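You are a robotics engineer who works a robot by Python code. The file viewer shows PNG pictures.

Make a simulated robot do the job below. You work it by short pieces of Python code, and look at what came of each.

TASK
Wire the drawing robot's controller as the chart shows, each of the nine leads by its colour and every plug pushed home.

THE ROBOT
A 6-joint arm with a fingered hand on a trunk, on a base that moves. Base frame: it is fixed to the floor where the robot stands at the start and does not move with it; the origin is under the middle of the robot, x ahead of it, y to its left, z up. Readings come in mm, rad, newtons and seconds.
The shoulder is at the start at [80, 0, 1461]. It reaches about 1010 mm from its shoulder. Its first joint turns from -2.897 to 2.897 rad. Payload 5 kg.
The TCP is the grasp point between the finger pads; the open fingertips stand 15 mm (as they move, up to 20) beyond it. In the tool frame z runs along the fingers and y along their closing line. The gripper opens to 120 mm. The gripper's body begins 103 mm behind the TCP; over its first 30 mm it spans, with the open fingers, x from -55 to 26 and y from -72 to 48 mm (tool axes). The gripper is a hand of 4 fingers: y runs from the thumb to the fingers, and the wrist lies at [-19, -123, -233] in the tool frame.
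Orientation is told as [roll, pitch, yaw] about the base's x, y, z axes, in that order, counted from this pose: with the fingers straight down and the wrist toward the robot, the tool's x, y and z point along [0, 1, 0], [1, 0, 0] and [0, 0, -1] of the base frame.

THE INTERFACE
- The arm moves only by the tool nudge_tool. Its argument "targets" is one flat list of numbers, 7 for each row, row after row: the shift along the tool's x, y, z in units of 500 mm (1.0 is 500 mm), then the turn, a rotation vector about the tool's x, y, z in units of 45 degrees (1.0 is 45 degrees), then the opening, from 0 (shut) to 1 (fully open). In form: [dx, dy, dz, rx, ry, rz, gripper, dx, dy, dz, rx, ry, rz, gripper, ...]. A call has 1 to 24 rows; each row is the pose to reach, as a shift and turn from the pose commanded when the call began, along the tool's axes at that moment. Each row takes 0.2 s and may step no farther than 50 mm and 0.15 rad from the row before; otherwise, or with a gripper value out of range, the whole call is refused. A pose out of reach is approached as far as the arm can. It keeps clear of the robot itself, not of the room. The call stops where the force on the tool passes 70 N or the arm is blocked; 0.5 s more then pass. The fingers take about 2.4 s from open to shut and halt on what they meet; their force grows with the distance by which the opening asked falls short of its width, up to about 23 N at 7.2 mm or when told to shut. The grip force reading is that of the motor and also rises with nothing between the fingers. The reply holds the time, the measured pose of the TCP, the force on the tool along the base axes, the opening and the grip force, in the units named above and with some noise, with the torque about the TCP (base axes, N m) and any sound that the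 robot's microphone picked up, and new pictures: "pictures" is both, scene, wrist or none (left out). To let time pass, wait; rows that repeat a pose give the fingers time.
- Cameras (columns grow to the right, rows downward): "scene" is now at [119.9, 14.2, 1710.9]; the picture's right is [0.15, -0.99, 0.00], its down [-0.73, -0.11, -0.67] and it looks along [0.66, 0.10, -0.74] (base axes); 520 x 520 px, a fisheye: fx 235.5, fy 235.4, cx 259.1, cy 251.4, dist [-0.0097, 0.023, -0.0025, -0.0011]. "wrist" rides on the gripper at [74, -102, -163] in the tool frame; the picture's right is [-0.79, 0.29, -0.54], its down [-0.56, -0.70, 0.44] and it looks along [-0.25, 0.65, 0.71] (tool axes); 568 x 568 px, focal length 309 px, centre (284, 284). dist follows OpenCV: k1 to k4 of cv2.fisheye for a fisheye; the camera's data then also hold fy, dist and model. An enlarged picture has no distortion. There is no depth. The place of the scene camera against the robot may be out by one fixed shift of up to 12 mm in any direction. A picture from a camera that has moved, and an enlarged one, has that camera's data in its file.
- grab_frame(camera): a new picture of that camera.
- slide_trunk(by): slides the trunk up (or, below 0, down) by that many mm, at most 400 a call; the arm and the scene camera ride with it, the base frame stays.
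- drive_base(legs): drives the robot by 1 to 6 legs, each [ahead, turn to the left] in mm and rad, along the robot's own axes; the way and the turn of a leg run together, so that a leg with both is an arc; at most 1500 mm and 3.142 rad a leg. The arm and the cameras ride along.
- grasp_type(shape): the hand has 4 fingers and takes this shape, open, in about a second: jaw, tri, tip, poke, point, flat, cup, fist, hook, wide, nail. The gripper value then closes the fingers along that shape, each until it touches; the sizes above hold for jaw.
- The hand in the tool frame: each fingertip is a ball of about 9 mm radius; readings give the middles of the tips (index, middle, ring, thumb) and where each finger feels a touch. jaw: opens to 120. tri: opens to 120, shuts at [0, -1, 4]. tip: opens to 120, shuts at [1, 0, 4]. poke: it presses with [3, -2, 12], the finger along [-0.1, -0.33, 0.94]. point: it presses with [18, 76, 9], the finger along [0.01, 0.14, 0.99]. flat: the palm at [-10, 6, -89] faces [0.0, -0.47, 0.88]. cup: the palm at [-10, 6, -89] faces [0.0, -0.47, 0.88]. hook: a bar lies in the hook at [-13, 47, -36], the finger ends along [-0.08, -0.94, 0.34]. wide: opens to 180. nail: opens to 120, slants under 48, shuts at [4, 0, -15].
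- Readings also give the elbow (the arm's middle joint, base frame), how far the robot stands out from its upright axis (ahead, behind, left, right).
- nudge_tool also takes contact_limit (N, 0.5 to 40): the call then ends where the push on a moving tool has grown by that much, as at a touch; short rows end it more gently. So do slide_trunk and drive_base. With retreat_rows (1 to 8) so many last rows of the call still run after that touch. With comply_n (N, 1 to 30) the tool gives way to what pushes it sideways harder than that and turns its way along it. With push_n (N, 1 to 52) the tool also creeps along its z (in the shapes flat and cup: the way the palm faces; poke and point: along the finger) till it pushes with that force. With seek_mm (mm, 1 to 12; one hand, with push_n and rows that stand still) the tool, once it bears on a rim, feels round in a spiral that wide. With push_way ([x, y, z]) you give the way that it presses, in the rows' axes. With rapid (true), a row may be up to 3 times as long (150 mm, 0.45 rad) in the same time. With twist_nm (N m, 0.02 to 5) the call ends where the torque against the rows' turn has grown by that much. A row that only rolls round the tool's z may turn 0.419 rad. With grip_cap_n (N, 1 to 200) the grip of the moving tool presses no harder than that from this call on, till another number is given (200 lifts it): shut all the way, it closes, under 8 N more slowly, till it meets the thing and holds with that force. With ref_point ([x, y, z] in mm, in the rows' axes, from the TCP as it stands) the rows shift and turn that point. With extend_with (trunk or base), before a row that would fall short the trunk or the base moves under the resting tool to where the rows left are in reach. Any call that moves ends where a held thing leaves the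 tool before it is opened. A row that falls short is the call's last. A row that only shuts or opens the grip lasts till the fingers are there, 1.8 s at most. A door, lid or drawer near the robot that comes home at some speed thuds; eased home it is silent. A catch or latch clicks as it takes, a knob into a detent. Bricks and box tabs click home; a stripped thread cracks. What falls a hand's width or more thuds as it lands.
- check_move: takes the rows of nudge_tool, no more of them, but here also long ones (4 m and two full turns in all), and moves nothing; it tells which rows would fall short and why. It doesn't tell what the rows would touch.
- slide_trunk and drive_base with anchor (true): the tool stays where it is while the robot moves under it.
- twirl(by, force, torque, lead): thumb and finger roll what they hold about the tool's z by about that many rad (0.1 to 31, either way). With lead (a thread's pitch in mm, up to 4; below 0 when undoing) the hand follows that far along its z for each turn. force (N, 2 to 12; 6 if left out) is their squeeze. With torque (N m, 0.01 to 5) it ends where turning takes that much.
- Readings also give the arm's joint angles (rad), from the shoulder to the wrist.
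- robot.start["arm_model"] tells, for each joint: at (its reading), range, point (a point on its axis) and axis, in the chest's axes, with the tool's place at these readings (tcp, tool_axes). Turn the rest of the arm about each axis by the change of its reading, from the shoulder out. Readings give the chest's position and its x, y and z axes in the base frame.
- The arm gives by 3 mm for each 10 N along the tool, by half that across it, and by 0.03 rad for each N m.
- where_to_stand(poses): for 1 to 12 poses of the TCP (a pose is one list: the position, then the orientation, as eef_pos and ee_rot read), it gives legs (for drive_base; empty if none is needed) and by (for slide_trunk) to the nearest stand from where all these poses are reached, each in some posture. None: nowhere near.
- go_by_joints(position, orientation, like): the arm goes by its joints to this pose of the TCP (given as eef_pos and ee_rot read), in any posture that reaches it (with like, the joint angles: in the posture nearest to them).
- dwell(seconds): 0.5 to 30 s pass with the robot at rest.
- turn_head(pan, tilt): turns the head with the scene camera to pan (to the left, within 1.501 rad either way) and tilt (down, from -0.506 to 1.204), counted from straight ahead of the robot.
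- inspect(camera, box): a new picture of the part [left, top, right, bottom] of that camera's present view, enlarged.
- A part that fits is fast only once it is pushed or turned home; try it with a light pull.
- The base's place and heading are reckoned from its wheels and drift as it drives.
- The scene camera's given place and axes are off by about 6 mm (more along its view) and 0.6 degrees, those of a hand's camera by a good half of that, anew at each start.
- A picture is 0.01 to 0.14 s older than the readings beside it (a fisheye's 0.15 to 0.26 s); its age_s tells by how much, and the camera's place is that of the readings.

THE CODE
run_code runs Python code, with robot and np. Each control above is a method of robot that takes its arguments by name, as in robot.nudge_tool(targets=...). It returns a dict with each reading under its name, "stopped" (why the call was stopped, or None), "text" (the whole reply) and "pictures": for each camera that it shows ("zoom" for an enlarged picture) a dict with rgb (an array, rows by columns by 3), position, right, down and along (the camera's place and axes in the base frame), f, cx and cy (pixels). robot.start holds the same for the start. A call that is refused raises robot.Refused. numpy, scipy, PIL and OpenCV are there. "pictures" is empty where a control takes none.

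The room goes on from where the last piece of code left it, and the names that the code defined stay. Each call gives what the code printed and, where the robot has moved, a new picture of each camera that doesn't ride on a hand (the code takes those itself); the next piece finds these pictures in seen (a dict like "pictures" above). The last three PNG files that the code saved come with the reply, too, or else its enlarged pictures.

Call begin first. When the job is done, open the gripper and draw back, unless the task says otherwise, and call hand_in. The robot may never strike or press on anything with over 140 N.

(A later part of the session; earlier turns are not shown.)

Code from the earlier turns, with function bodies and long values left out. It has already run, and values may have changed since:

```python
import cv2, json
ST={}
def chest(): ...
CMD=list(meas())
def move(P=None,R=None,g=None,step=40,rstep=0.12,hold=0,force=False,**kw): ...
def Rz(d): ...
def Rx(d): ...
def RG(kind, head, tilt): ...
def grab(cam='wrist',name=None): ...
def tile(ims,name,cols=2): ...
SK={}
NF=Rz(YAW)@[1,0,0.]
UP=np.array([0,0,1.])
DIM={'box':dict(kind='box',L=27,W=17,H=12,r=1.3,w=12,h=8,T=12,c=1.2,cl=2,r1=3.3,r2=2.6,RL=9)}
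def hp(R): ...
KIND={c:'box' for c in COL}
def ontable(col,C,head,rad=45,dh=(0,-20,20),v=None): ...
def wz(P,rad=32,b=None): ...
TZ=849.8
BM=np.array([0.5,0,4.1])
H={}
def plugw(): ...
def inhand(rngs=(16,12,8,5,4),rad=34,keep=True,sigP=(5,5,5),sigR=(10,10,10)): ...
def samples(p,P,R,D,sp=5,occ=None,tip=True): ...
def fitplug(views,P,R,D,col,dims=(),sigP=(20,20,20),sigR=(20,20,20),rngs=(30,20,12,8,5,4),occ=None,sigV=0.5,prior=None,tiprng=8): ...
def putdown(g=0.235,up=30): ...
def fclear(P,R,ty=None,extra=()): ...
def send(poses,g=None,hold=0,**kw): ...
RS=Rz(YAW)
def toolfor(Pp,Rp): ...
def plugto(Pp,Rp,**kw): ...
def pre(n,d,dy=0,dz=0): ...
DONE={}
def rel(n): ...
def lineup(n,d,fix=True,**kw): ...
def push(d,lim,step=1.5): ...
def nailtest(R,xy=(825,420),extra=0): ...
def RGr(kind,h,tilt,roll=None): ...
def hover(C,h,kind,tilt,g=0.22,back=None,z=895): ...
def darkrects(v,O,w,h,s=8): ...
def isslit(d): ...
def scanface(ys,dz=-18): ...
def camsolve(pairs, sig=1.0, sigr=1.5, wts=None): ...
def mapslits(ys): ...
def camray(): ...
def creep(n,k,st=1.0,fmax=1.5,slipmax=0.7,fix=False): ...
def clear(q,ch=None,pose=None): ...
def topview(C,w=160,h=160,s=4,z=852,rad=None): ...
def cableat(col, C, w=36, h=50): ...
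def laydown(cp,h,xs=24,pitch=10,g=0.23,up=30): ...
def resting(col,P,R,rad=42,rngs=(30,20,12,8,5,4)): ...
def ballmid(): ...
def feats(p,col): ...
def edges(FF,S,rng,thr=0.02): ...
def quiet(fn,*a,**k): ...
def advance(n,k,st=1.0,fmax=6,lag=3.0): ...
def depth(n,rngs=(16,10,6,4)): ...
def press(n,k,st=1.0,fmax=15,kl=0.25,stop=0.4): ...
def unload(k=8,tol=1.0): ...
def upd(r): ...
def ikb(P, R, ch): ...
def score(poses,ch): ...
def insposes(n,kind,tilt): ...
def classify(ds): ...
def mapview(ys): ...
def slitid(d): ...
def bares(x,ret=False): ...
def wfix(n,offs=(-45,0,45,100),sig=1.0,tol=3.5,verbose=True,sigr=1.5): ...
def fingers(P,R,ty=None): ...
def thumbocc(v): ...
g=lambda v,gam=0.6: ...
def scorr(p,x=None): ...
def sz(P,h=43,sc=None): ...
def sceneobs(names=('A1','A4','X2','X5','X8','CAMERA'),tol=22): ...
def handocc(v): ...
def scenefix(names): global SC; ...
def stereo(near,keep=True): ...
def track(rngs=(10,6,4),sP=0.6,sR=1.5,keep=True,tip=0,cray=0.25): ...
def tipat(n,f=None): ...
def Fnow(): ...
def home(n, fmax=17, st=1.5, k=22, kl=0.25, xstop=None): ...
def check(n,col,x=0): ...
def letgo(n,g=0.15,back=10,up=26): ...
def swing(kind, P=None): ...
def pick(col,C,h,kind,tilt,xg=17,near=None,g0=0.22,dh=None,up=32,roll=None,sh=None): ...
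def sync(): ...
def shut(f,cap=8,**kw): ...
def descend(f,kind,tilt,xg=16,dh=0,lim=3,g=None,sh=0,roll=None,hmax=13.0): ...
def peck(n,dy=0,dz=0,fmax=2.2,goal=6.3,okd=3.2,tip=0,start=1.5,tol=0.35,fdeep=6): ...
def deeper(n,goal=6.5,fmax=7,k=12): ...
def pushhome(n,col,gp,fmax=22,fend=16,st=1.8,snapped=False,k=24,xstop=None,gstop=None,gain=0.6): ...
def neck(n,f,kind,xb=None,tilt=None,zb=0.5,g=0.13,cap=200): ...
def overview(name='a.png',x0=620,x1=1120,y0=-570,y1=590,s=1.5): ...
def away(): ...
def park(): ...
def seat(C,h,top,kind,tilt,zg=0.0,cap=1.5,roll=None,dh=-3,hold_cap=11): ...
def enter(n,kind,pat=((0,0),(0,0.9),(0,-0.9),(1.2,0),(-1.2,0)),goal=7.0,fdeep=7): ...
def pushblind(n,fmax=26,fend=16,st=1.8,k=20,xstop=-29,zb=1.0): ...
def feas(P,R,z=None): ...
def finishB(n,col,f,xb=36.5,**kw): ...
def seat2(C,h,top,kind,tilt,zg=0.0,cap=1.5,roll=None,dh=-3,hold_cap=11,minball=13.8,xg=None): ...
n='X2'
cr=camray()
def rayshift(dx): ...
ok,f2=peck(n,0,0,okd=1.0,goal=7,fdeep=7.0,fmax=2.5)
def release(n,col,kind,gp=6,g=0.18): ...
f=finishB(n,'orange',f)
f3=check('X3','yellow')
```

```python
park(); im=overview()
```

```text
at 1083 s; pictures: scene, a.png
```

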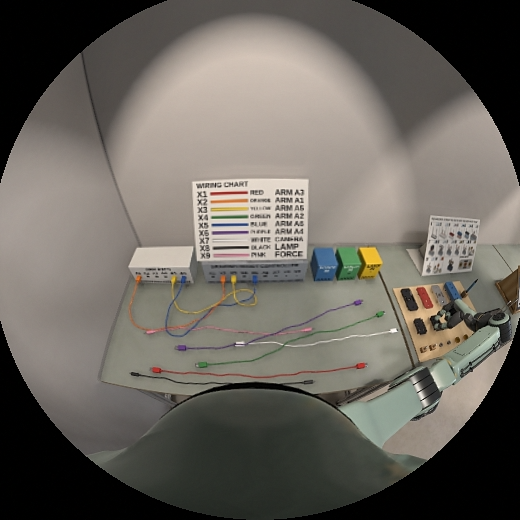

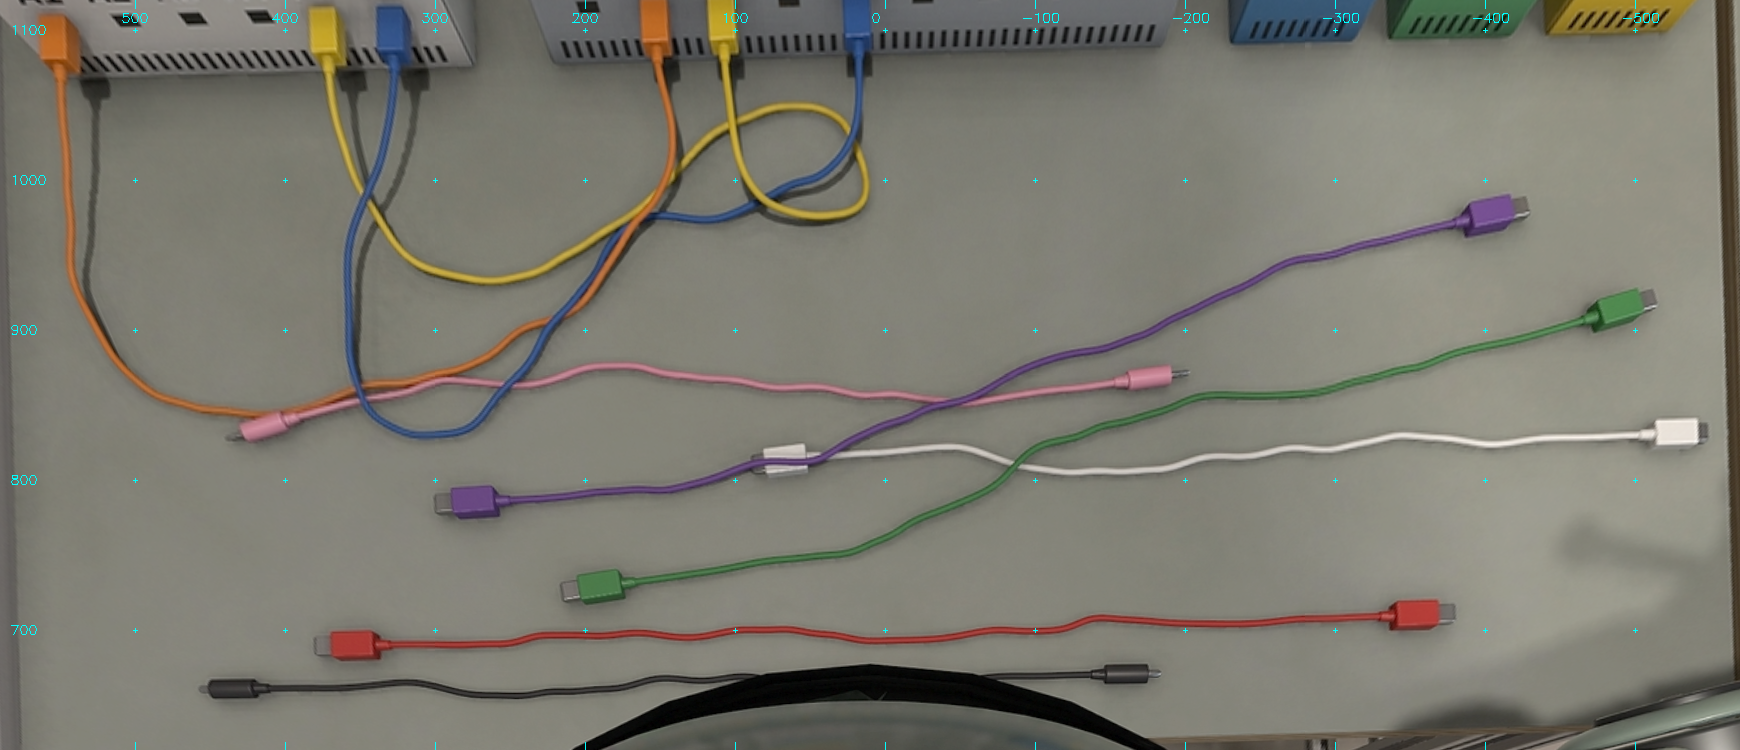

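```python
move([860,-480,960],RG('B',-90,20)); hover((912,-488),-72,'B',30); fs=ontable('green',(912,-488),-72)
ims=pick('purple',(977,-402),-78,'B',30,xg=19,near=None,up=28); tile([fs['im']]+ims,'a.png',3)
```

```text
green centre [ 910.06 -486.48  856.9 ] hpr [-73.7  -0.4  -0.1] fit 139 143 0.25 to face 186.9
purple centre [ 972.74 -399.33  856.64] hpr [-78.   -0.6  -0. ] fit 139 144 0.24 to face 121.8
STOPPED: stopped in row 7: the force on the tool changed by as much a
ball height 13.4 touch [None, None, None, [3.3, -27.4, 15.8]] F [0.9, -1.1, -0.6]
gap 14.4 gf 3.5 tips [2.2, 16.2, 5.1] [-0.5, -15.6, 3.7] touch [[1.4, 8.4, 4.9], None, None, [1.0, -7.9, 4.8]]
lifted 14.4 [[0.4, 9.0, 5.5], None, None, [0.3, -8.4, 2.7]]
in hand: hpr [-79.2   0.8  -2.3] ball in plug [-17.93  -1.31   5.65] change [ 0.76 -0.2   0.94 -2.28 -1.42 -1.21] fit 64 64 0.19
at 1097 s; pictures: scene, a.png
```

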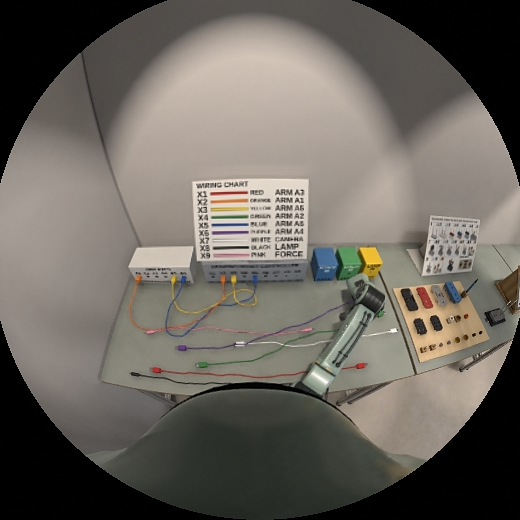

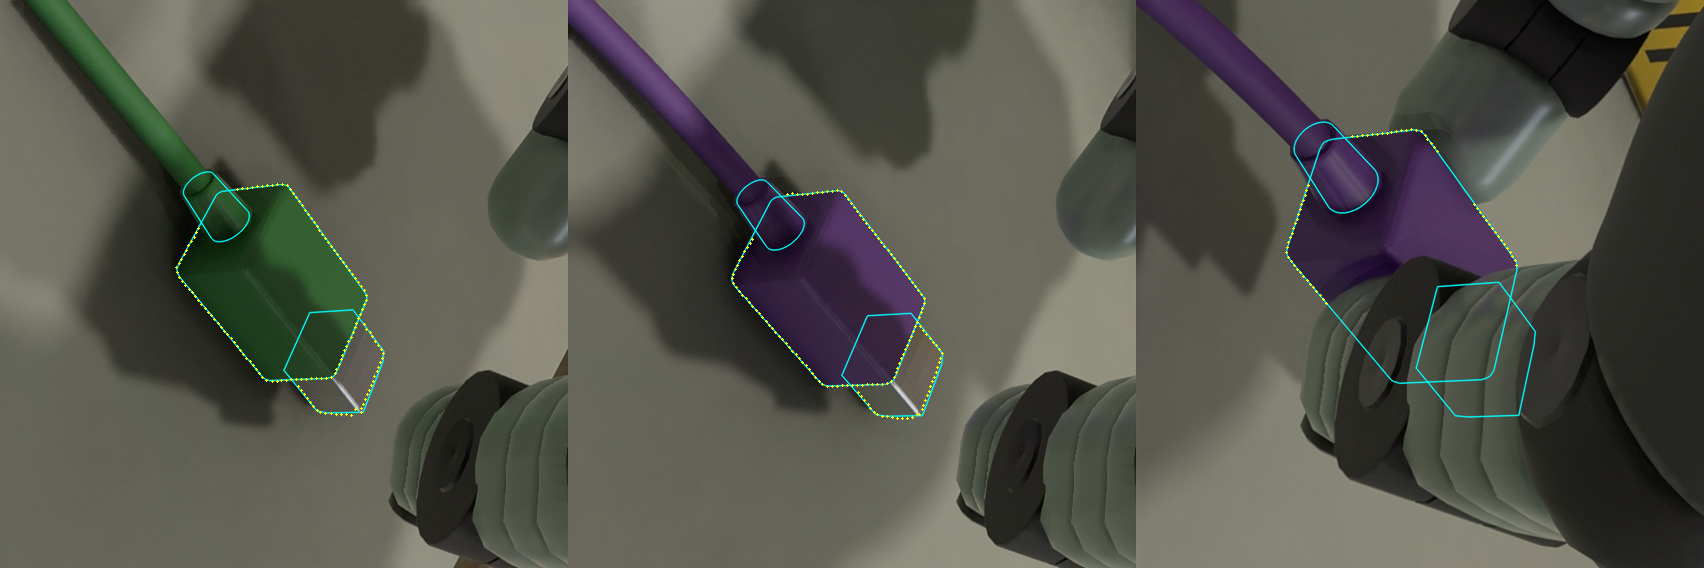

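```python
ims=seat((910.5,-485),-76,TZ+14.15,'B',38)
plugto([985,-200,912],Rz(-88),step=15,rstep=0.08,hold=3); ims2=stereo('X9'); tile([ims[2]]+ims2,'a.png',3)
```

```text
STOPPED: stopped in row 7: the force on the tool changed by as much a
rest -0.2 [0.0, -0.5, 0.6]
in hand: hpr [-75.4   1.1  -0.9] ball in plug [-16.25   0.61   3.74] change [-1.58 -1.94  1.98 -0.73 -1.26  0.73] fit 65 65 0.17
slid 14.5 1.3 [0.1, 0.8, -0.2]
tight 13.4 5.2 [0.1, 0.0, 0.7]
in hand: hpr [-77.1   0.8  -0.7] ball in plug [-18.51  -1.04   0.84] change [ 0.92  1.12 -0.68 -0.71 -0.78 -1.1 ] fit 49 63 0.47
13.9 5.0 [0.4  0.36 0.27 0.51 0.68 1.  ]
fix [ 0.14  1.4  -0.45] [-0.36  2.6   2.76] 30 ['X6', 'X7', 'X9'] res 0.03 0.84
scene fix [-0.27 -0.09  0.24  0.22  0.06 -0.22] 70 0.14
stereo: hpr [-88.2   1.5  -1.2] ball [-18.61  -1.73   0.89] change [-0.27  0.5  -0.3  -3.35 -1.74 -0.82] views differ [-0.37  0.81 -0.58] fit 91 108 sd [0.32 0.35 0.4  0.37 0.42 0.55]
at 1113 s; pictures: scene, a.png
```

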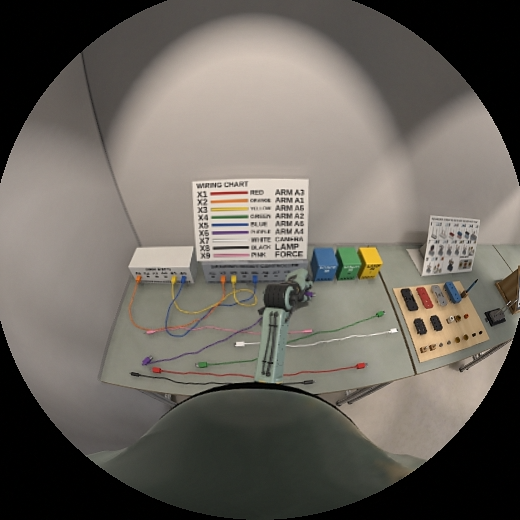

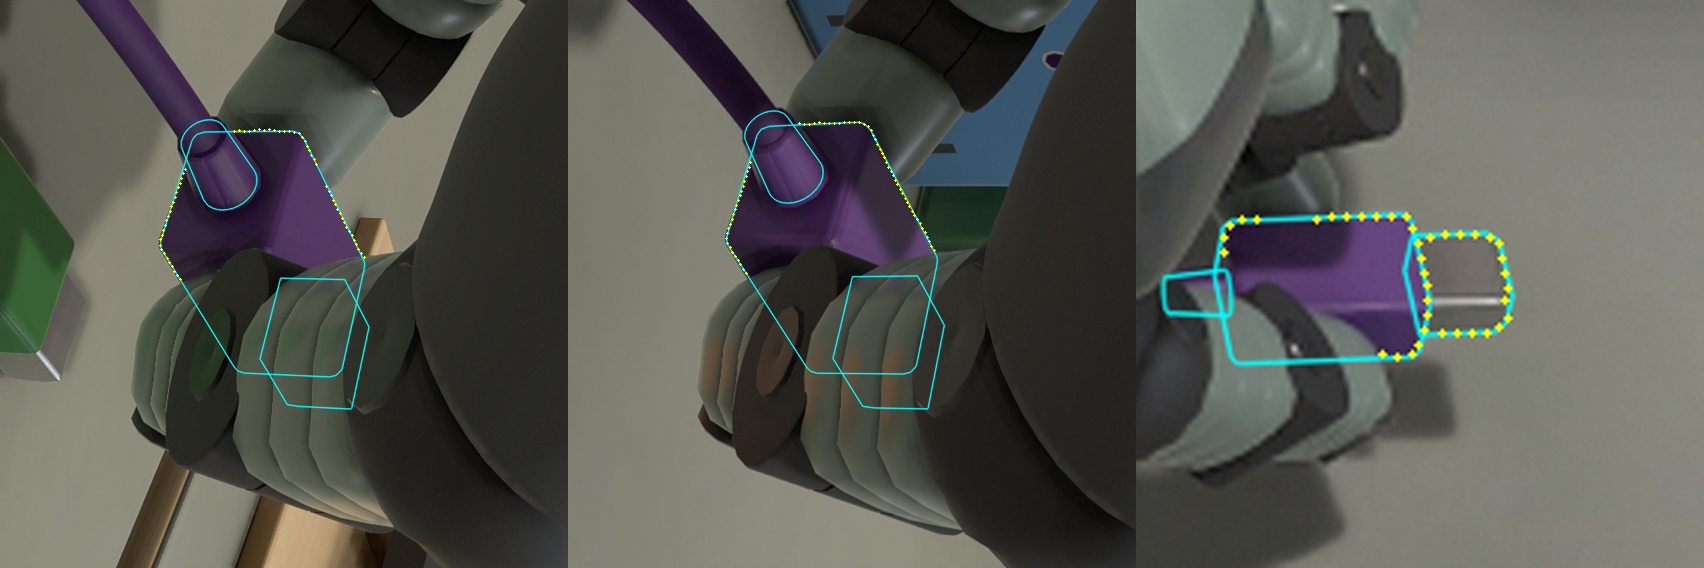

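```python
im=overview()
```

```text
at 1113 s; pictures: a.png
```

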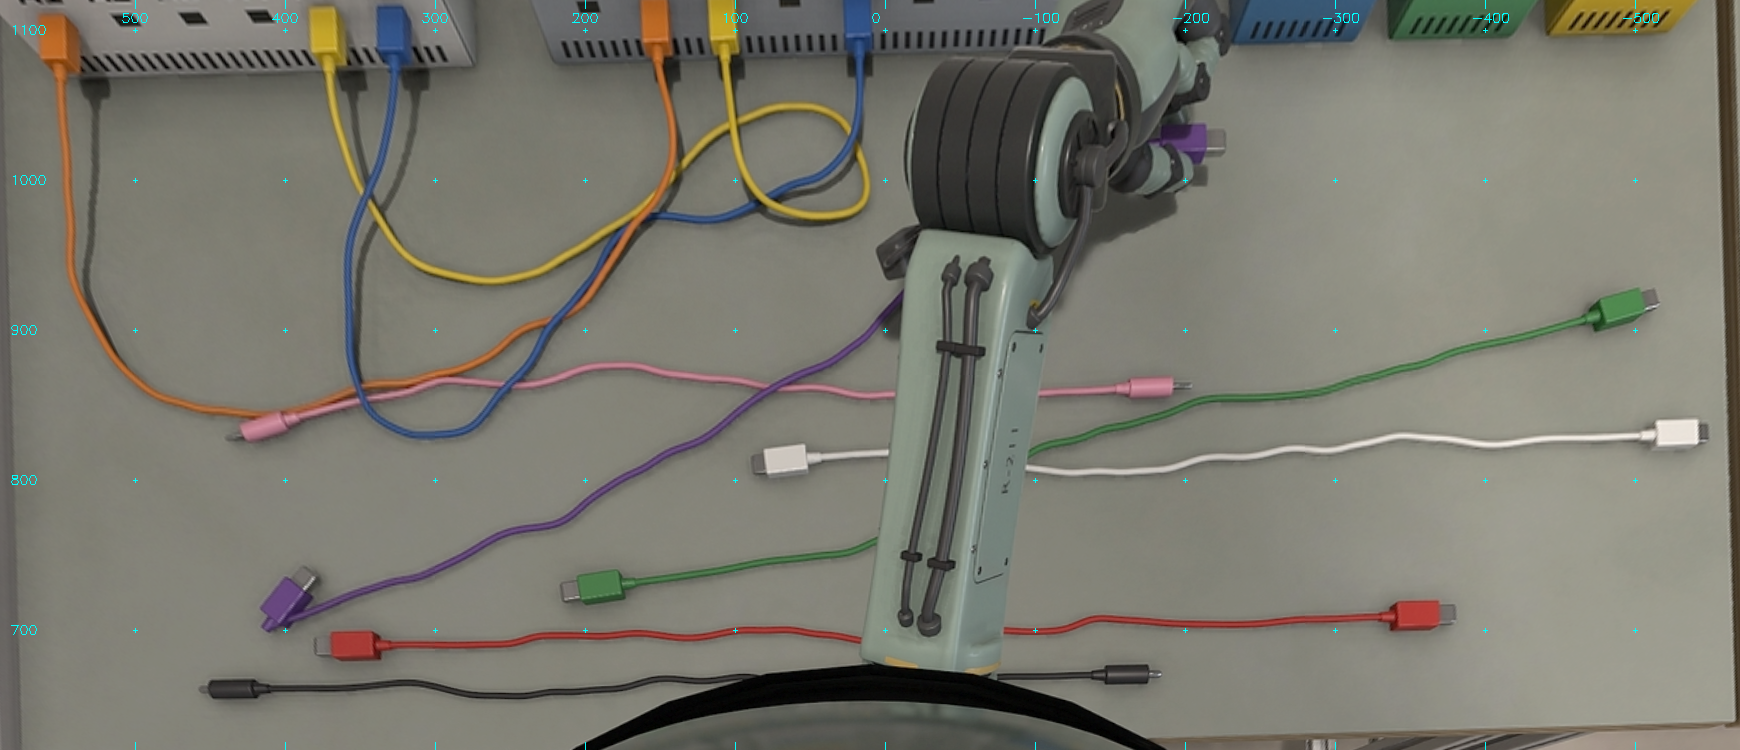

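```python
sc=grab('scene'); s=sz(np.array([718,395,857.]),30,sc); s2=sz(np.array([718,395,857.]),14,sc); tile([(255*(np.asarray(s['rgb'])/255.)**0.7).astype(np.uint8),(255*(np.asarray(s2['rgb'])/255.)**0.7).astype(np.uint8)],'a.png',2)
```

```text
at 1113 s; pictures: a.png
```

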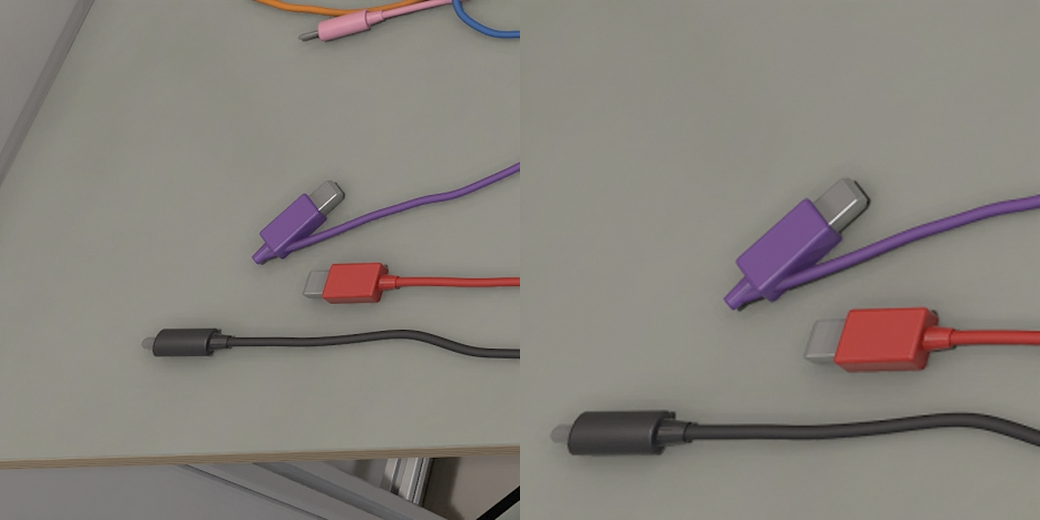

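```python
n='X6'; ims=[]
def peek(P,rad=45):
    s=sz(np.array([P[0],P[1],857.]),rad,grab('scene')); return (255*(np.asarray(s['rgb'])/255.)**0.7).astype(np.uint8)
plugto([985,-225,925],Rz(-45),step=15,rstep=0.08); plugto([985,-215,925],Rz(-10),step=15,rstep=0.08,hold=1); ims.append(peek((740,380)))
plugto([985,-130,925],Rz(0),step=12,rstep=0.08,hold=1); ims.append(peek((740,380))); ims.append(grab()['rgb'])
tile([cv2.resize(np.asarray(i),(568,568)) for i in ims],'a.png',3)
```

```text
at 1120 s; pictures: scene, a.png
```

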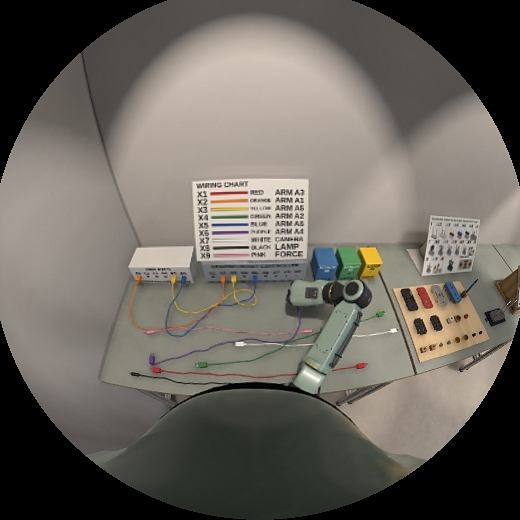

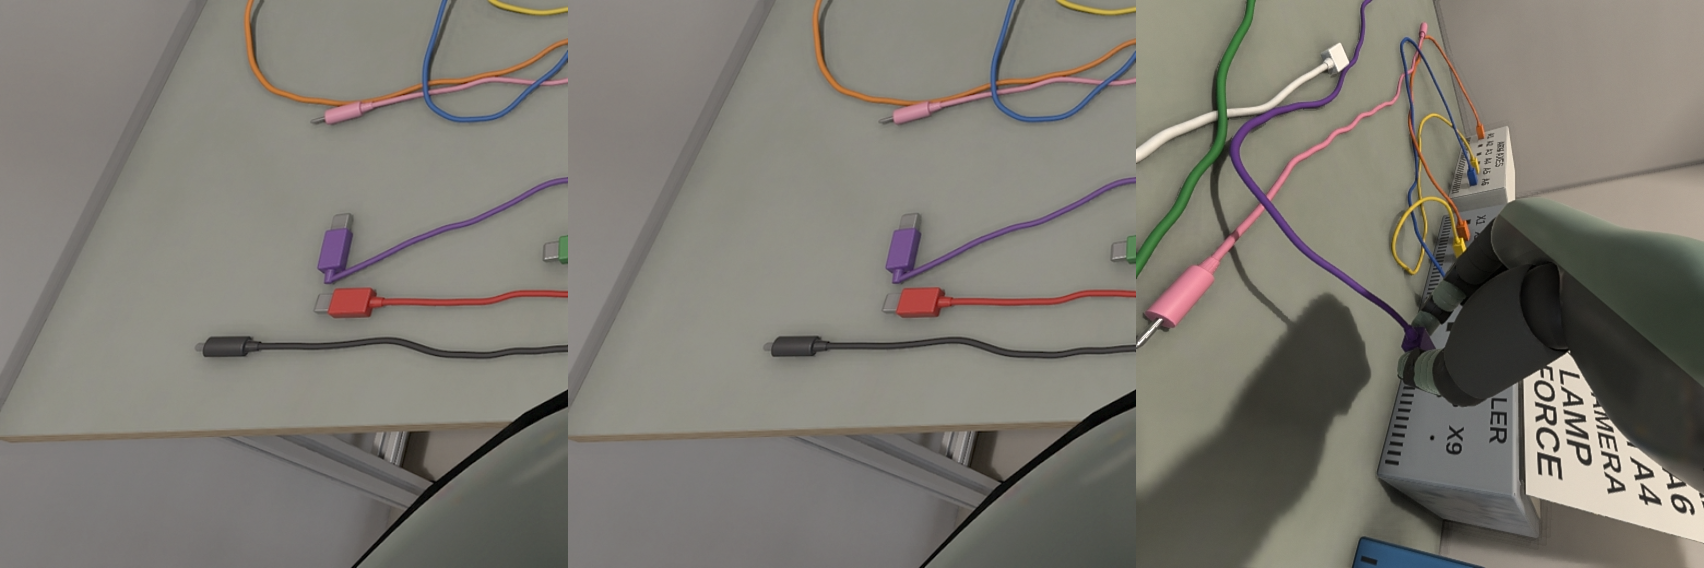

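```python
plugto(pre(n,25),RS,step=12,rstep=0.08,hold=3); sync(); wfix(n); f=track(rngs=(20,14,10,6,4),sP=1.5,sR=5); print(hp(RS.T@f['R']),H['R'].T@(BM-H['P']),f['good'],f['n'])
plugto(pre(n,10),RS,step=6,hold=3); sync(); wfix(n); f=track(sP=1,sR=3); print(hp(RS.T@f['R']),H['R'].T@(BM-H['P']),fclear(*toolfor(pre(n,-7),RS),extra=[('X5',(SK['X5'],RS))]))
ok,f2=peck(n,0,0,okd=1.0,goal=7,fdeep=7.0,fmax=2.5); tile([f['im'],f2['im'],grab()['rgb']],'a.png',3)
```

```text
fix [-0.86 -0.36 -0.6 ] [-0.2   0.25 -0.06] 16 ['X7'] res 0.04 0.06
[ 0.5  0.8 -0.1] [-18.48  -1.3    1.33] 57 68
fix [-0.31 -0.12  0.27] [-0.52 -0.29  0.29] 18 ['X7'] res 0.04 0.17
[ 2.  -1.4  0.8] [-18.17  -1.18   1.32] {'box': (np.float64(7.5), 'rm'), 'wall': 566, 'X5': (np.float64(1.4), 'id')}
peck 0 0 start [-1.84 -0.   -0.89] [ 0.  -0.1  0.2]
   cmd -0.7 tip [-0.6   0.7  -0.93] slip [ 0.1 -0.   0.   0.1 -0.3 -0.5] F [-0.02 -0.11  0.09] 53
   cmd 0.4 tip [ 0.5   0.48 -0.96] slip [ 0.1 -0.  -0.   0.  -0.4 -0.7] F [ 0.09 -0.17 -0.16] 54
   cmd 1.4 tip [ 1.3   0.48 -1.38] slip [-0.1 -0.  -0.4  1.8 -0.7 -0.8] F [-0.38  0.    0.25] 56
   cmd 2.3 tip [ 2.27  0.77 -0.81] slip [-0.   0.  -0.4  1.5 -1.8 -0.5] F [-0.1   0.54 -0.21] 58
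   cmd 3.3 tip [ 3.05  1.08 -0.86] slip [-0.2  0.4  0.  -1.3 -1.1  0.7] F [-1.88  1.13 -0.14] 55
   cmd 4.0 tip [ 3.65  1.01 -0.66] slip [-0.3  0.4 -0.1 -1.  -1.6  0.4] F [-2.26  0.76 -0.13] 64
   cmd 4.6 tip [ 4.19  1.31 -0.95] slip [-0.4  0.5 -0.4 -1.4 -1.8  0.1] F [-2.46  0.65  0.06] 49
   cmd 5.5 tip [ 4.78  2.11 -1.56] slip [-0.7  0.6 -0.6 -0.6 -0.8  0.7] F [-3.66  1.15 -0.22] 42
   cmd 5.4 tip [ 4.78  2.05 -1.47] slip [-0.7  0.5 -0.6 -0.6 -0.8  0.7] F [-3.66  0.93 -0.18] 48
   cmd 7.1 tip [ 6.71  1.71 -1.23] slip [-0.4  0.4 -0.3 -1.4 -0.8  0.6] F [-3.53  0.39 -0.15] 45
   cmd 7.9 tip [ 7.39  1.72 -1.29] slip [-0.5  0.4 -0.3 -1.3 -0.6  0.7] F [-4.17  0.56 -0.17] 44
at 1141 s; pictures: scene, a.png
```

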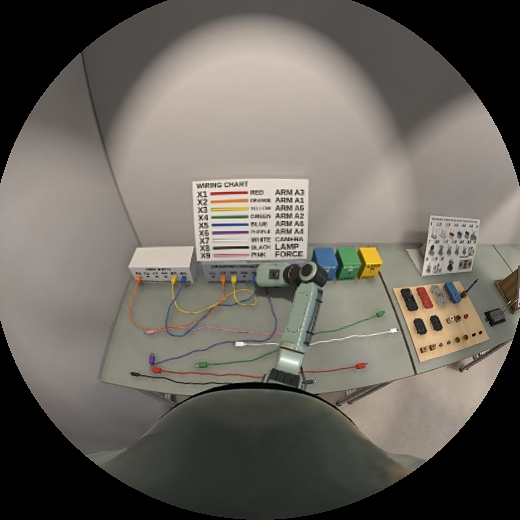

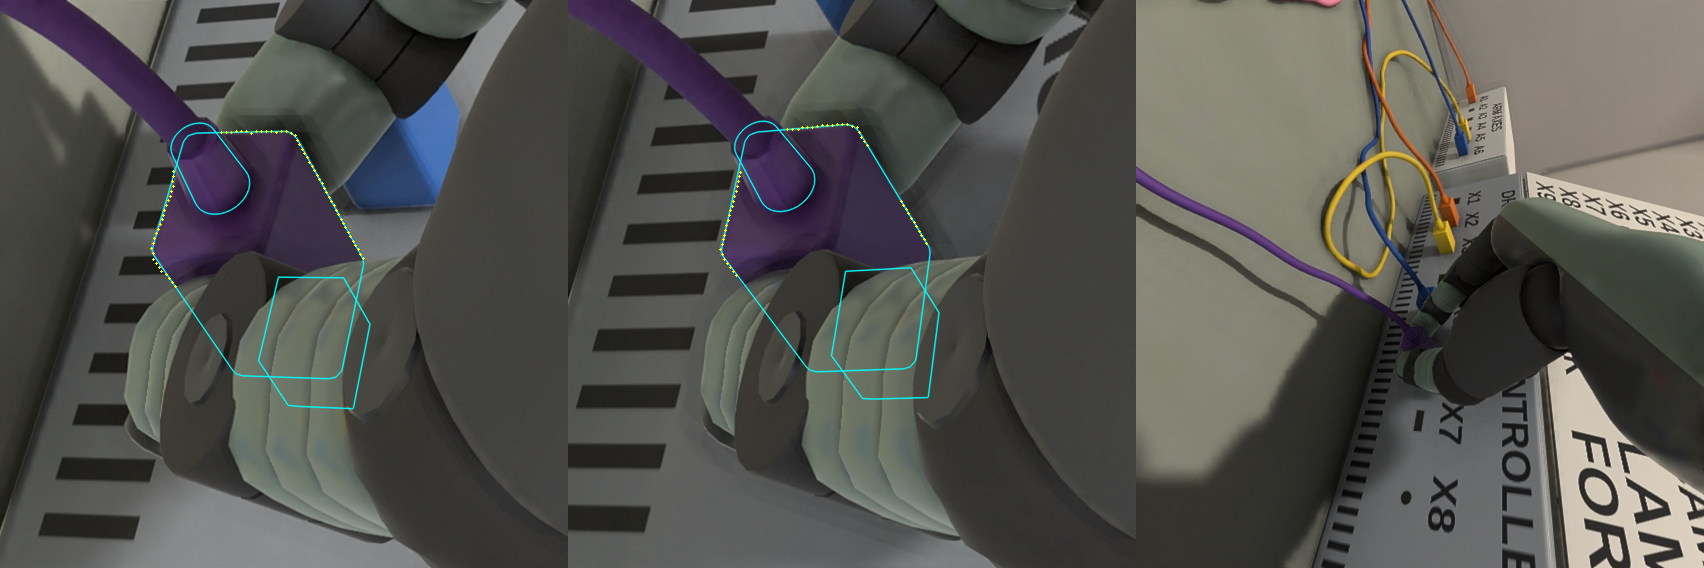

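```python
def centre(y0=0.1):
    cr=H['R'].T@(CMD[1].T@camray()); b=H['R'].T@(BM-H['P']); s=(b[1]-y0)/cr[1]; H['P']=H['P']+H['R']@cr*s; print('centred by',round(s,1),H['R'].T@(BM-H['P']))
f=release(n,'purple','B',6,g=0.17); a=f['im']
if 2<f['gap']<9 and f['good']>60:
    f=finishB(n,'purple',f)
tile([a,f['im']],'a.png',2)
```

```text
unloaded [0.18, -0.7, -0.35]
open [1.0, 19.1, 4.7] [-0.1, -19.6, 3.8] None [-0.23 -0.36  0.01]
CHECK X6 purple gap 5.8 [-0.05 -0.85] [1.7 1.3 0.1] 117 128
neck [2.1, 8.7, 5.0] [0.2, -10.4, 4.2] [[0.6, 3.1, 5.0], None, None, [-0.8, -4.0, 4.8]] [-0.85 -0.37  0.06] 10.8
  tips [-42.5  -1.5  -1. ] F [-0.85 -0.37  0.06] [2.1 8.7 5. ] [  0.2 -10.4   4.2]
  tips [-42.1  -1.   -0.3] F [-2.96 -1.54 -0.21] [3.  8.2 5.1] [  1.1 -10.7   3.1]
  tips [-41.5  -0.2  -0.5] F [-6.47 -1.44  0.14] [3.8 8.9 5.4] [  1.1 -10.7   3.1]
  tips [-40.8  -0.    0.3] F [-8.35 -1.89 -0.15] [3.8 8.9 5.4] [  1.1 -10.7   3.1]
  tips [-39.8   0.2   1. ] F [-10.11  -2.03  -0.07] [3.8 8.9 5.4] [  1.1 -10.7   3.1]
  >> HEARD snap at 1157.3
  tips [-37.   -0.3   0.2] F [-9.03 -1.37 -0.51] [3.8 8.9 5.4] [  3.3 -10.3   3.7]
  tips [-35.9  -0.1   0.9] F [-9.72 -1.76 -0.87] [3.8 8.9 5.4] [  3.3 -10.3   3.7]
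  tips [-35.7  -0.    0.5] F [-12.2   -2.26  -0.97] [3.8 8.9 5.4] [  3.3 -10.3   3.7]
  tips [-34.9  -0.1   0.8] F [-16.24  -2.49  -1.24] [3.8 8.9 5.4] [  3.3 -10.3   3.7]
unloaded [-5.66, -1.47, -2.2]
CHECK X6 purple gap -0.8 [ 0.38 -0.06] [-0.2 -0.8 -1.7] 66 70
snapped True
at 1172 s; pictures: scene, a.png
```

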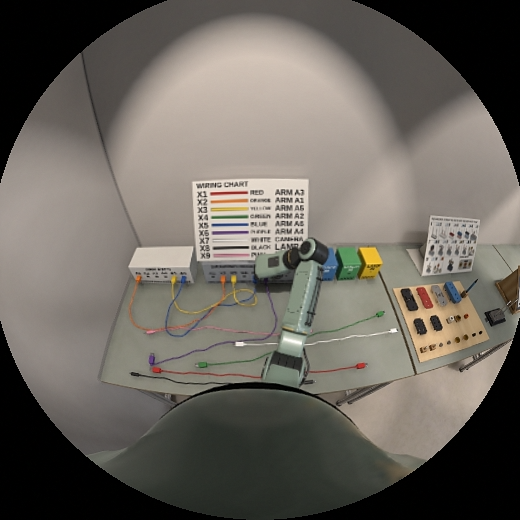

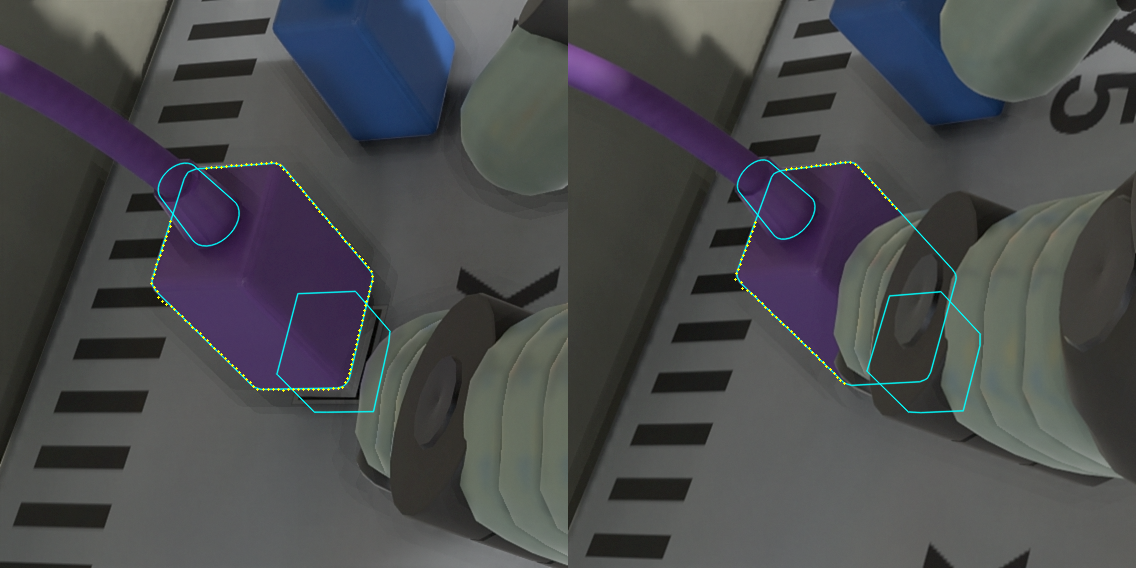

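```python
def unload(k=8,tol=1.0):
    for i in range(k):
        F=np.array(ST.get('mean force',ST['contact_force']))
        if np.linalg.norm(F)<tol: break
        move(CMD[0]+np.clip(F*0.25,-2.5,2.5),hold=4,force=True)
    print('unloaded',ST.get('mean force'))
park(); im=overview()
for kind,tilt in(('A',15),('A',5),('B',30),('B',20)):
  for h in(0,15):
    for z in(1375,1430):
      R=RGr(kind,h,tilt); print(kind,tilt,h,z,feas(np.array([735,375,TZ+12])-R@BM,R,z))
```

```text
A 15 0 1375 ([-1.2, 0.42, 1.46, -0.61, -2.34, 2.53], -0.33, (11, 'table', 'it'))
A 15 0 1430 ([-1.2, 0.4, 1.32, -0.54, -2.21, 2.64], -0.21, (11, 'table', 'it'))
A 15 15 1375 ([-1.23, 0.34, 1.59, -0.71, -2.25, 2.26], -0.24, (11, 'table', 'it'))
A 15 15 1430 ([-1.23, 0.31, 1.46, -0.64, -2.13, 2.38], -0.12, (11, 'table', 'it'))
A 5 0 1375 ([-1.13, 0.47, 1.42, -0.49, -2.39, 2.45], -0.39, (11, 'table', 'it'))
A 5 0 1430 ([-1.13, 0.45, 1.28, -0.43, -2.26, 2.55], -0.25, (11, 'table', 'it'))
A 5 15 1375 ([-1.17, 0.4, 1.52, -0.62, -2.32, 2.17], -0.31, (11, 'table', 'it'))
A 5 15 1430 ([-1.17, 0.38, 1.39, -0.55, -2.19, 2.28], -0.19, (11, 'table', 'it'))
B 30 0 1375 ([-0.94, -0.16, 2.15, 0.05, -1.14, -0.79], 0.42, (11, 'table', 'tt'))
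B 30 0 1430 ([-0.94, -0.19, 2.01, 0.06, -0.97, -0.8], 0.55, (11, 'table', 'tt'))
B 30 15 1375 ([-0.8, -0.14, 2.13, 0.37, -1.22, -1.18], 0.43, (11, 'table', 'tt'))
B 30 15 1430 ([-0.8, -0.17, 2.0, 0.4, -1.07, -1.25], 0.57, (11, 'table', 'tt'))
B 20 0 1375 ([-0.85, -0.09, 2.13, 0.23, -1.3, -0.81], 0.44, (11, 'table', 'tt'))
B 20 0 1430 ([-0.85, -0.13, 2.0, 0.24, -1.14, -0.85], 0.57, (11, 'table', 'tt'))
B 20 15 1375 ([-0.74, -0.05, 2.08, 0.46, -1.41, -1.12], 0.48, (11, 'table', 'tt'))
B 20 15 1430 ([-0.74, -0.08, 1.95, 0.48, -1.26, -1.2], 0.61, (11, 'table', 'tt'))
at 1180 s; pictures: scene, a.png
```

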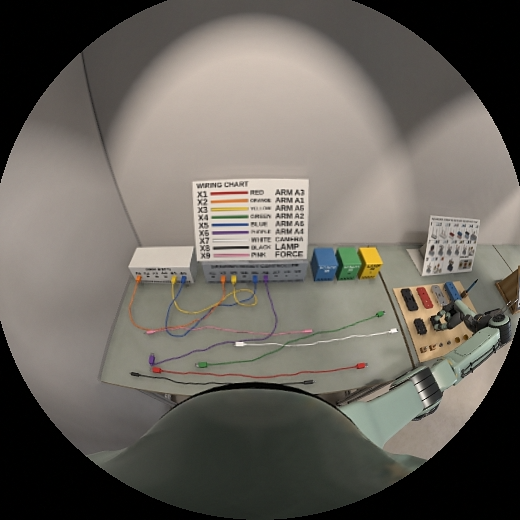

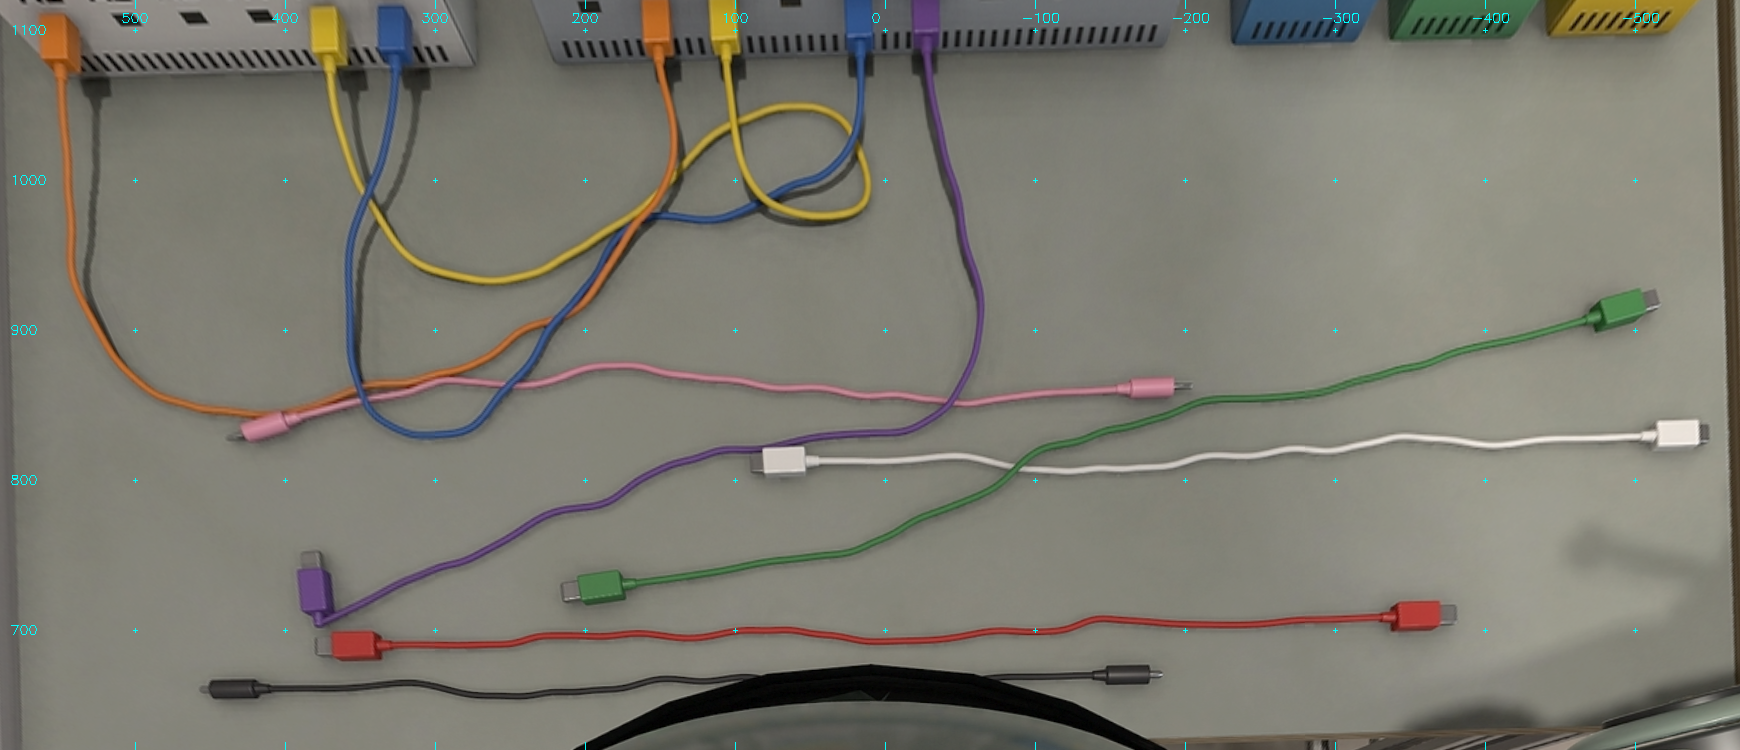

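```python
move([860,-300,990],RG('A',80,10)); move([880,250,985],RG('A',90,5))
upd(robot.slide_trunk(by=45)); sync(); print(chest()[0],CMD[0])
for h in(-75,-65):
    R=RGr('B',h,38,3); print(h,feas(np.array([690,355,TZ+21])-R@BM,R))
R=RGr('B',0,38,3); print(feas(SK['A4']-NF*25-R@BM,R))
move([800,340,960],RG('B',-40,25)); hover((690,355),-30,'B',30); fs=ontable('red',(690,355),90)
ims=pick('purple',(727,380),5,'B',30,xg=17,near=None,up=28); tile([fs['im']]+ims,'a.png',3)
```

```text
[ 378.2   -0.9 1419.7] [ 879.16  253.59 1028.32]
-75 ([-1.42, 0.18, 1.61, -0.96, -1.9, 0.66], 0.11, (20, 'table', 'tt'))
-65 ([-1.44, 0.11, 1.71, -0.96, -1.79, 0.55], 0.22, (20, 'table', 'tt'))
([-0.51, 0.38, 1.41, 0.4, -0.94, -1.36], 1.07, (13, 'box', 'rm'))
red centre [691.4  350.37 856.67] hpr [91.8  0.2  0.7] fit 143 155 0.34 to face 381.6
purple centre [725.62 378.13 857.16] hpr [ 5.3  0.8 -0.1] fit 102 133 0.39 to face 346.6
STOPPED: stopped in row 5: the force on the tool changed by as much a
ball height 13.6 touch [None, None, None, [4.6, -27.0, 15.0]] F [0.5, -0.2, 0.0]
gap 15.7 gf 3.5 tips [2.2, 14.1, 4.8] [0.5, -17.1, 3.3] touch [[1.1, 7.9, 4.8], None, None, [1.1, -9.4, 4.3]]
lifted 15.7 [[1.4, 7.8, 5.1], None, None, [0.2, -9.8, 2.7]]
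in hand: hpr [ 4.7 -0.8 12.3] ball in plug [-15.34   1.01   6.22] change [-2.11  0.59  0.   12.36  1.51 -0.73] fit 36 54 0.3
at 1200 s; pictures: scene, a.png
```

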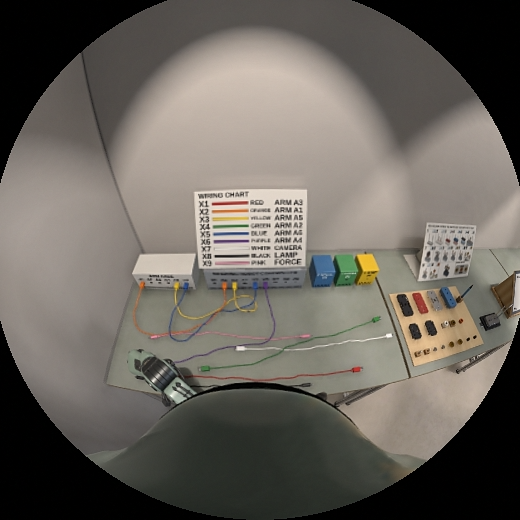

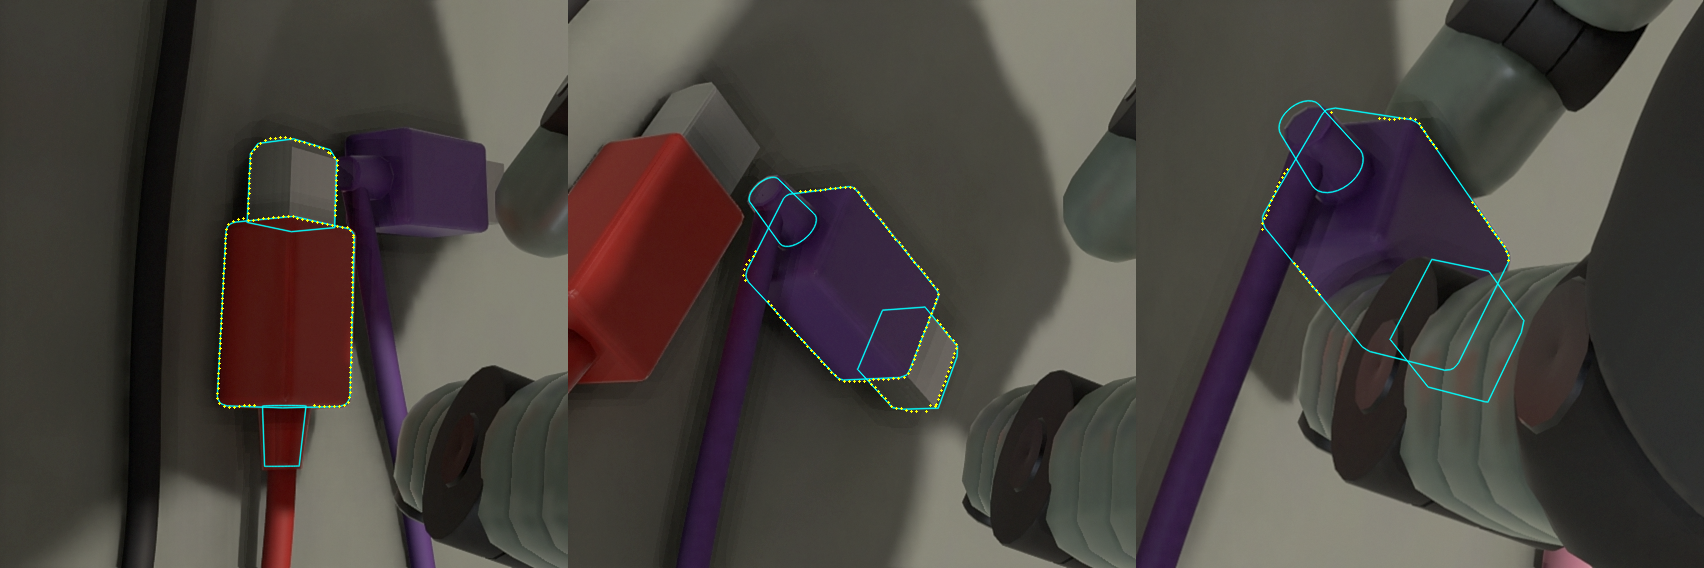

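```python
Rp=Rz(5.3)@Rx(-2.5); H.update(R=CMD[1].T@Rp); H['P']=BM-H['R']@np.array([-16.5,0,5.7])
for h in(62,70,80):
    R=RGr('B',h,38,3); print(h,feas(np.array([691,350,TZ+21])-R@BM,R))
plugto([735,385,TZ+45],Rz(68),step=15,rstep=0.08,hold=2); sync(); f=inhand(rngs=(20,14,10,6,4),sigP=(3,3,3),sigR=(6,6,6)); tile([f['im'],grab()['rgb']],'a.png',2)
```

```text
62 ([-0.54, -0.1, 1.93, 0.92, -1.64, -2.16], 0.37, (20, 'table', 'tt'))
70 ([-0.53, -0.03, 1.87, 0.95, -1.75, -2.25], 0.25, (20, 'table', 'tt'))
80 ([-0.53, 0.05, 1.78, 0.97, -1.89, -2.36], 0.12, (20, 'table', 'tt'))
in hand: hpr [66.3 -1.3 -0.9] ball in plug [-16.82  -0.53   5.59] change [ 0.21  0.35  0.04 -1.09  1.31 -1.57] fit 59 61 0.19
at 1204 s; pictures: scene, a.png
```

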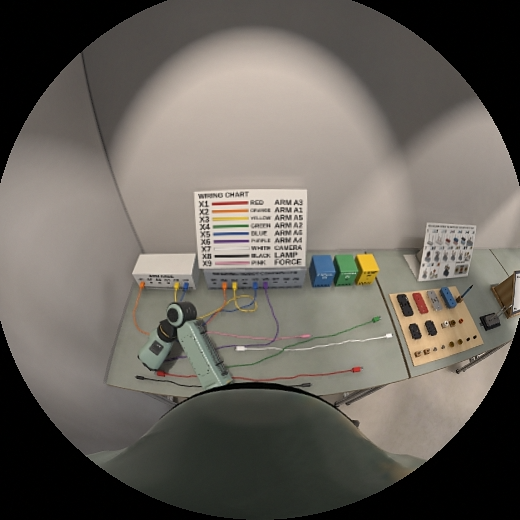

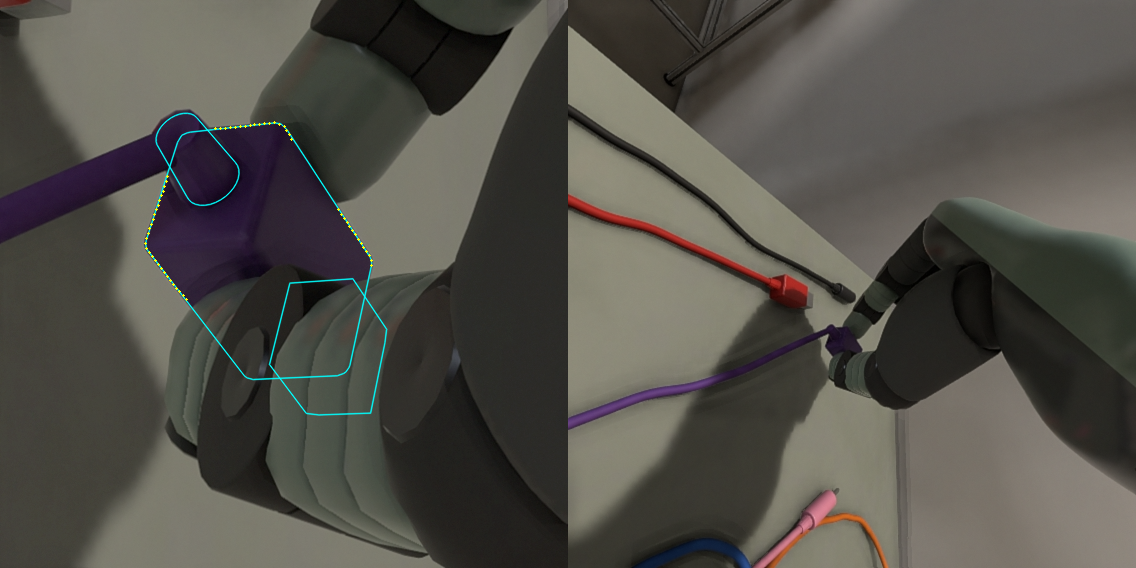

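```python
def seat(C,h,top,kind,tilt,zg=0.0,cap=1.5,roll=None,dh=-3,hold_cap=11,xn=None):
    D=DIM[KIND[H['col']]]; Rp=Rz(h); xg=-(H['R'].T@(BM-H['P']))[0]; xn=xg if xn is None else xn
    Pp=np.array([C[0],C[1],top+D['H']/2])+Rp[:,0]*(xg+xn)/2
    plugto(Pp+UP*16,Rp,step=15,rstep=0.08); plugto(Pp+UP*3.5,Rp,step=5)
    r=move(CMD[0]-UP*7,contact_limit=2.0,step=1); dz=plugw()[0][2]-Pp[2]; print('rest',round(dz,1),r['contact_force'])
    a=inhand(rngs=(10,6,4),keep=False)['im']
    roll=(-3 if kind=='A' else 3) if roll is None else roll
    P,R=plugw(); Pp=np.array([P[0],P[1],Pp[2]])
    Rt=RGr(kind,h+dh,tilt,roll); Tt=Pp+Rp@[-xn,0,zg]-Rt@ballmid()
    r=move(hold=4,grip_cap_n=cap)
    r=move(Tt,Rt,step=1.0,rstep=0.04,contact_limit=9,hold=2); print('slid',r['finger_gap'],r['gripper_force'],r['contact_force'])
    H.update(P=CMD[1].T@(Pp-CMD[0]),R=CMD[1].T@Rp); b=wz(Pp-Rp[:,0]*8,34)
    r=move(hold=8,grip_cap_n=hold_cap); print('tight',r['finger_gap'],r['gripper_force'],r['contact_force'])
    move(CMD[0]+UP*25,step=6,hold=2); f=inhand(rngs=(24,16,12,8,5,4),sigR=(4,4,4),sigP=(3,2,2)); print(ST['finger_gap'],ST['gripper_force'],f['sd'])
    return [a,b['rgb'],f['im']]
ims=seat((691.4,350.4),72,TZ+14.15,'B',38,xn=18.5); tile(ims,'a.png',3)
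```

```text
STOPPED: stopped in row 7: the force on the tool changed by as much a
rest -0.8 [-0.6, 0.0, 0.9]
in hand: hpr [72.7 -0.4 -1.4] ball in plug [-16.49  -0.09   5.02] change [-0.38 -0.49  0.54 -1.03  0.54  0.9 ] fit 52 59 0.22
slid 15.6 1.5 [-0.5, 0.7, -0.3]
tight 15.4 4.7 [-0.2, -0.5, 0.4]
in hand: hpr [70.6 -0.  -3.4] ball in plug [-16.92  -0.15   0.25] change [-1.18  1.84 -0.06 -3.41  0.06 -1.37] fit 61 65 0.16
15.4 5.0 [0.41 0.3  0.23 0.43 0.26 0.41]
at 1214 s; pictures: scene, a.png
```

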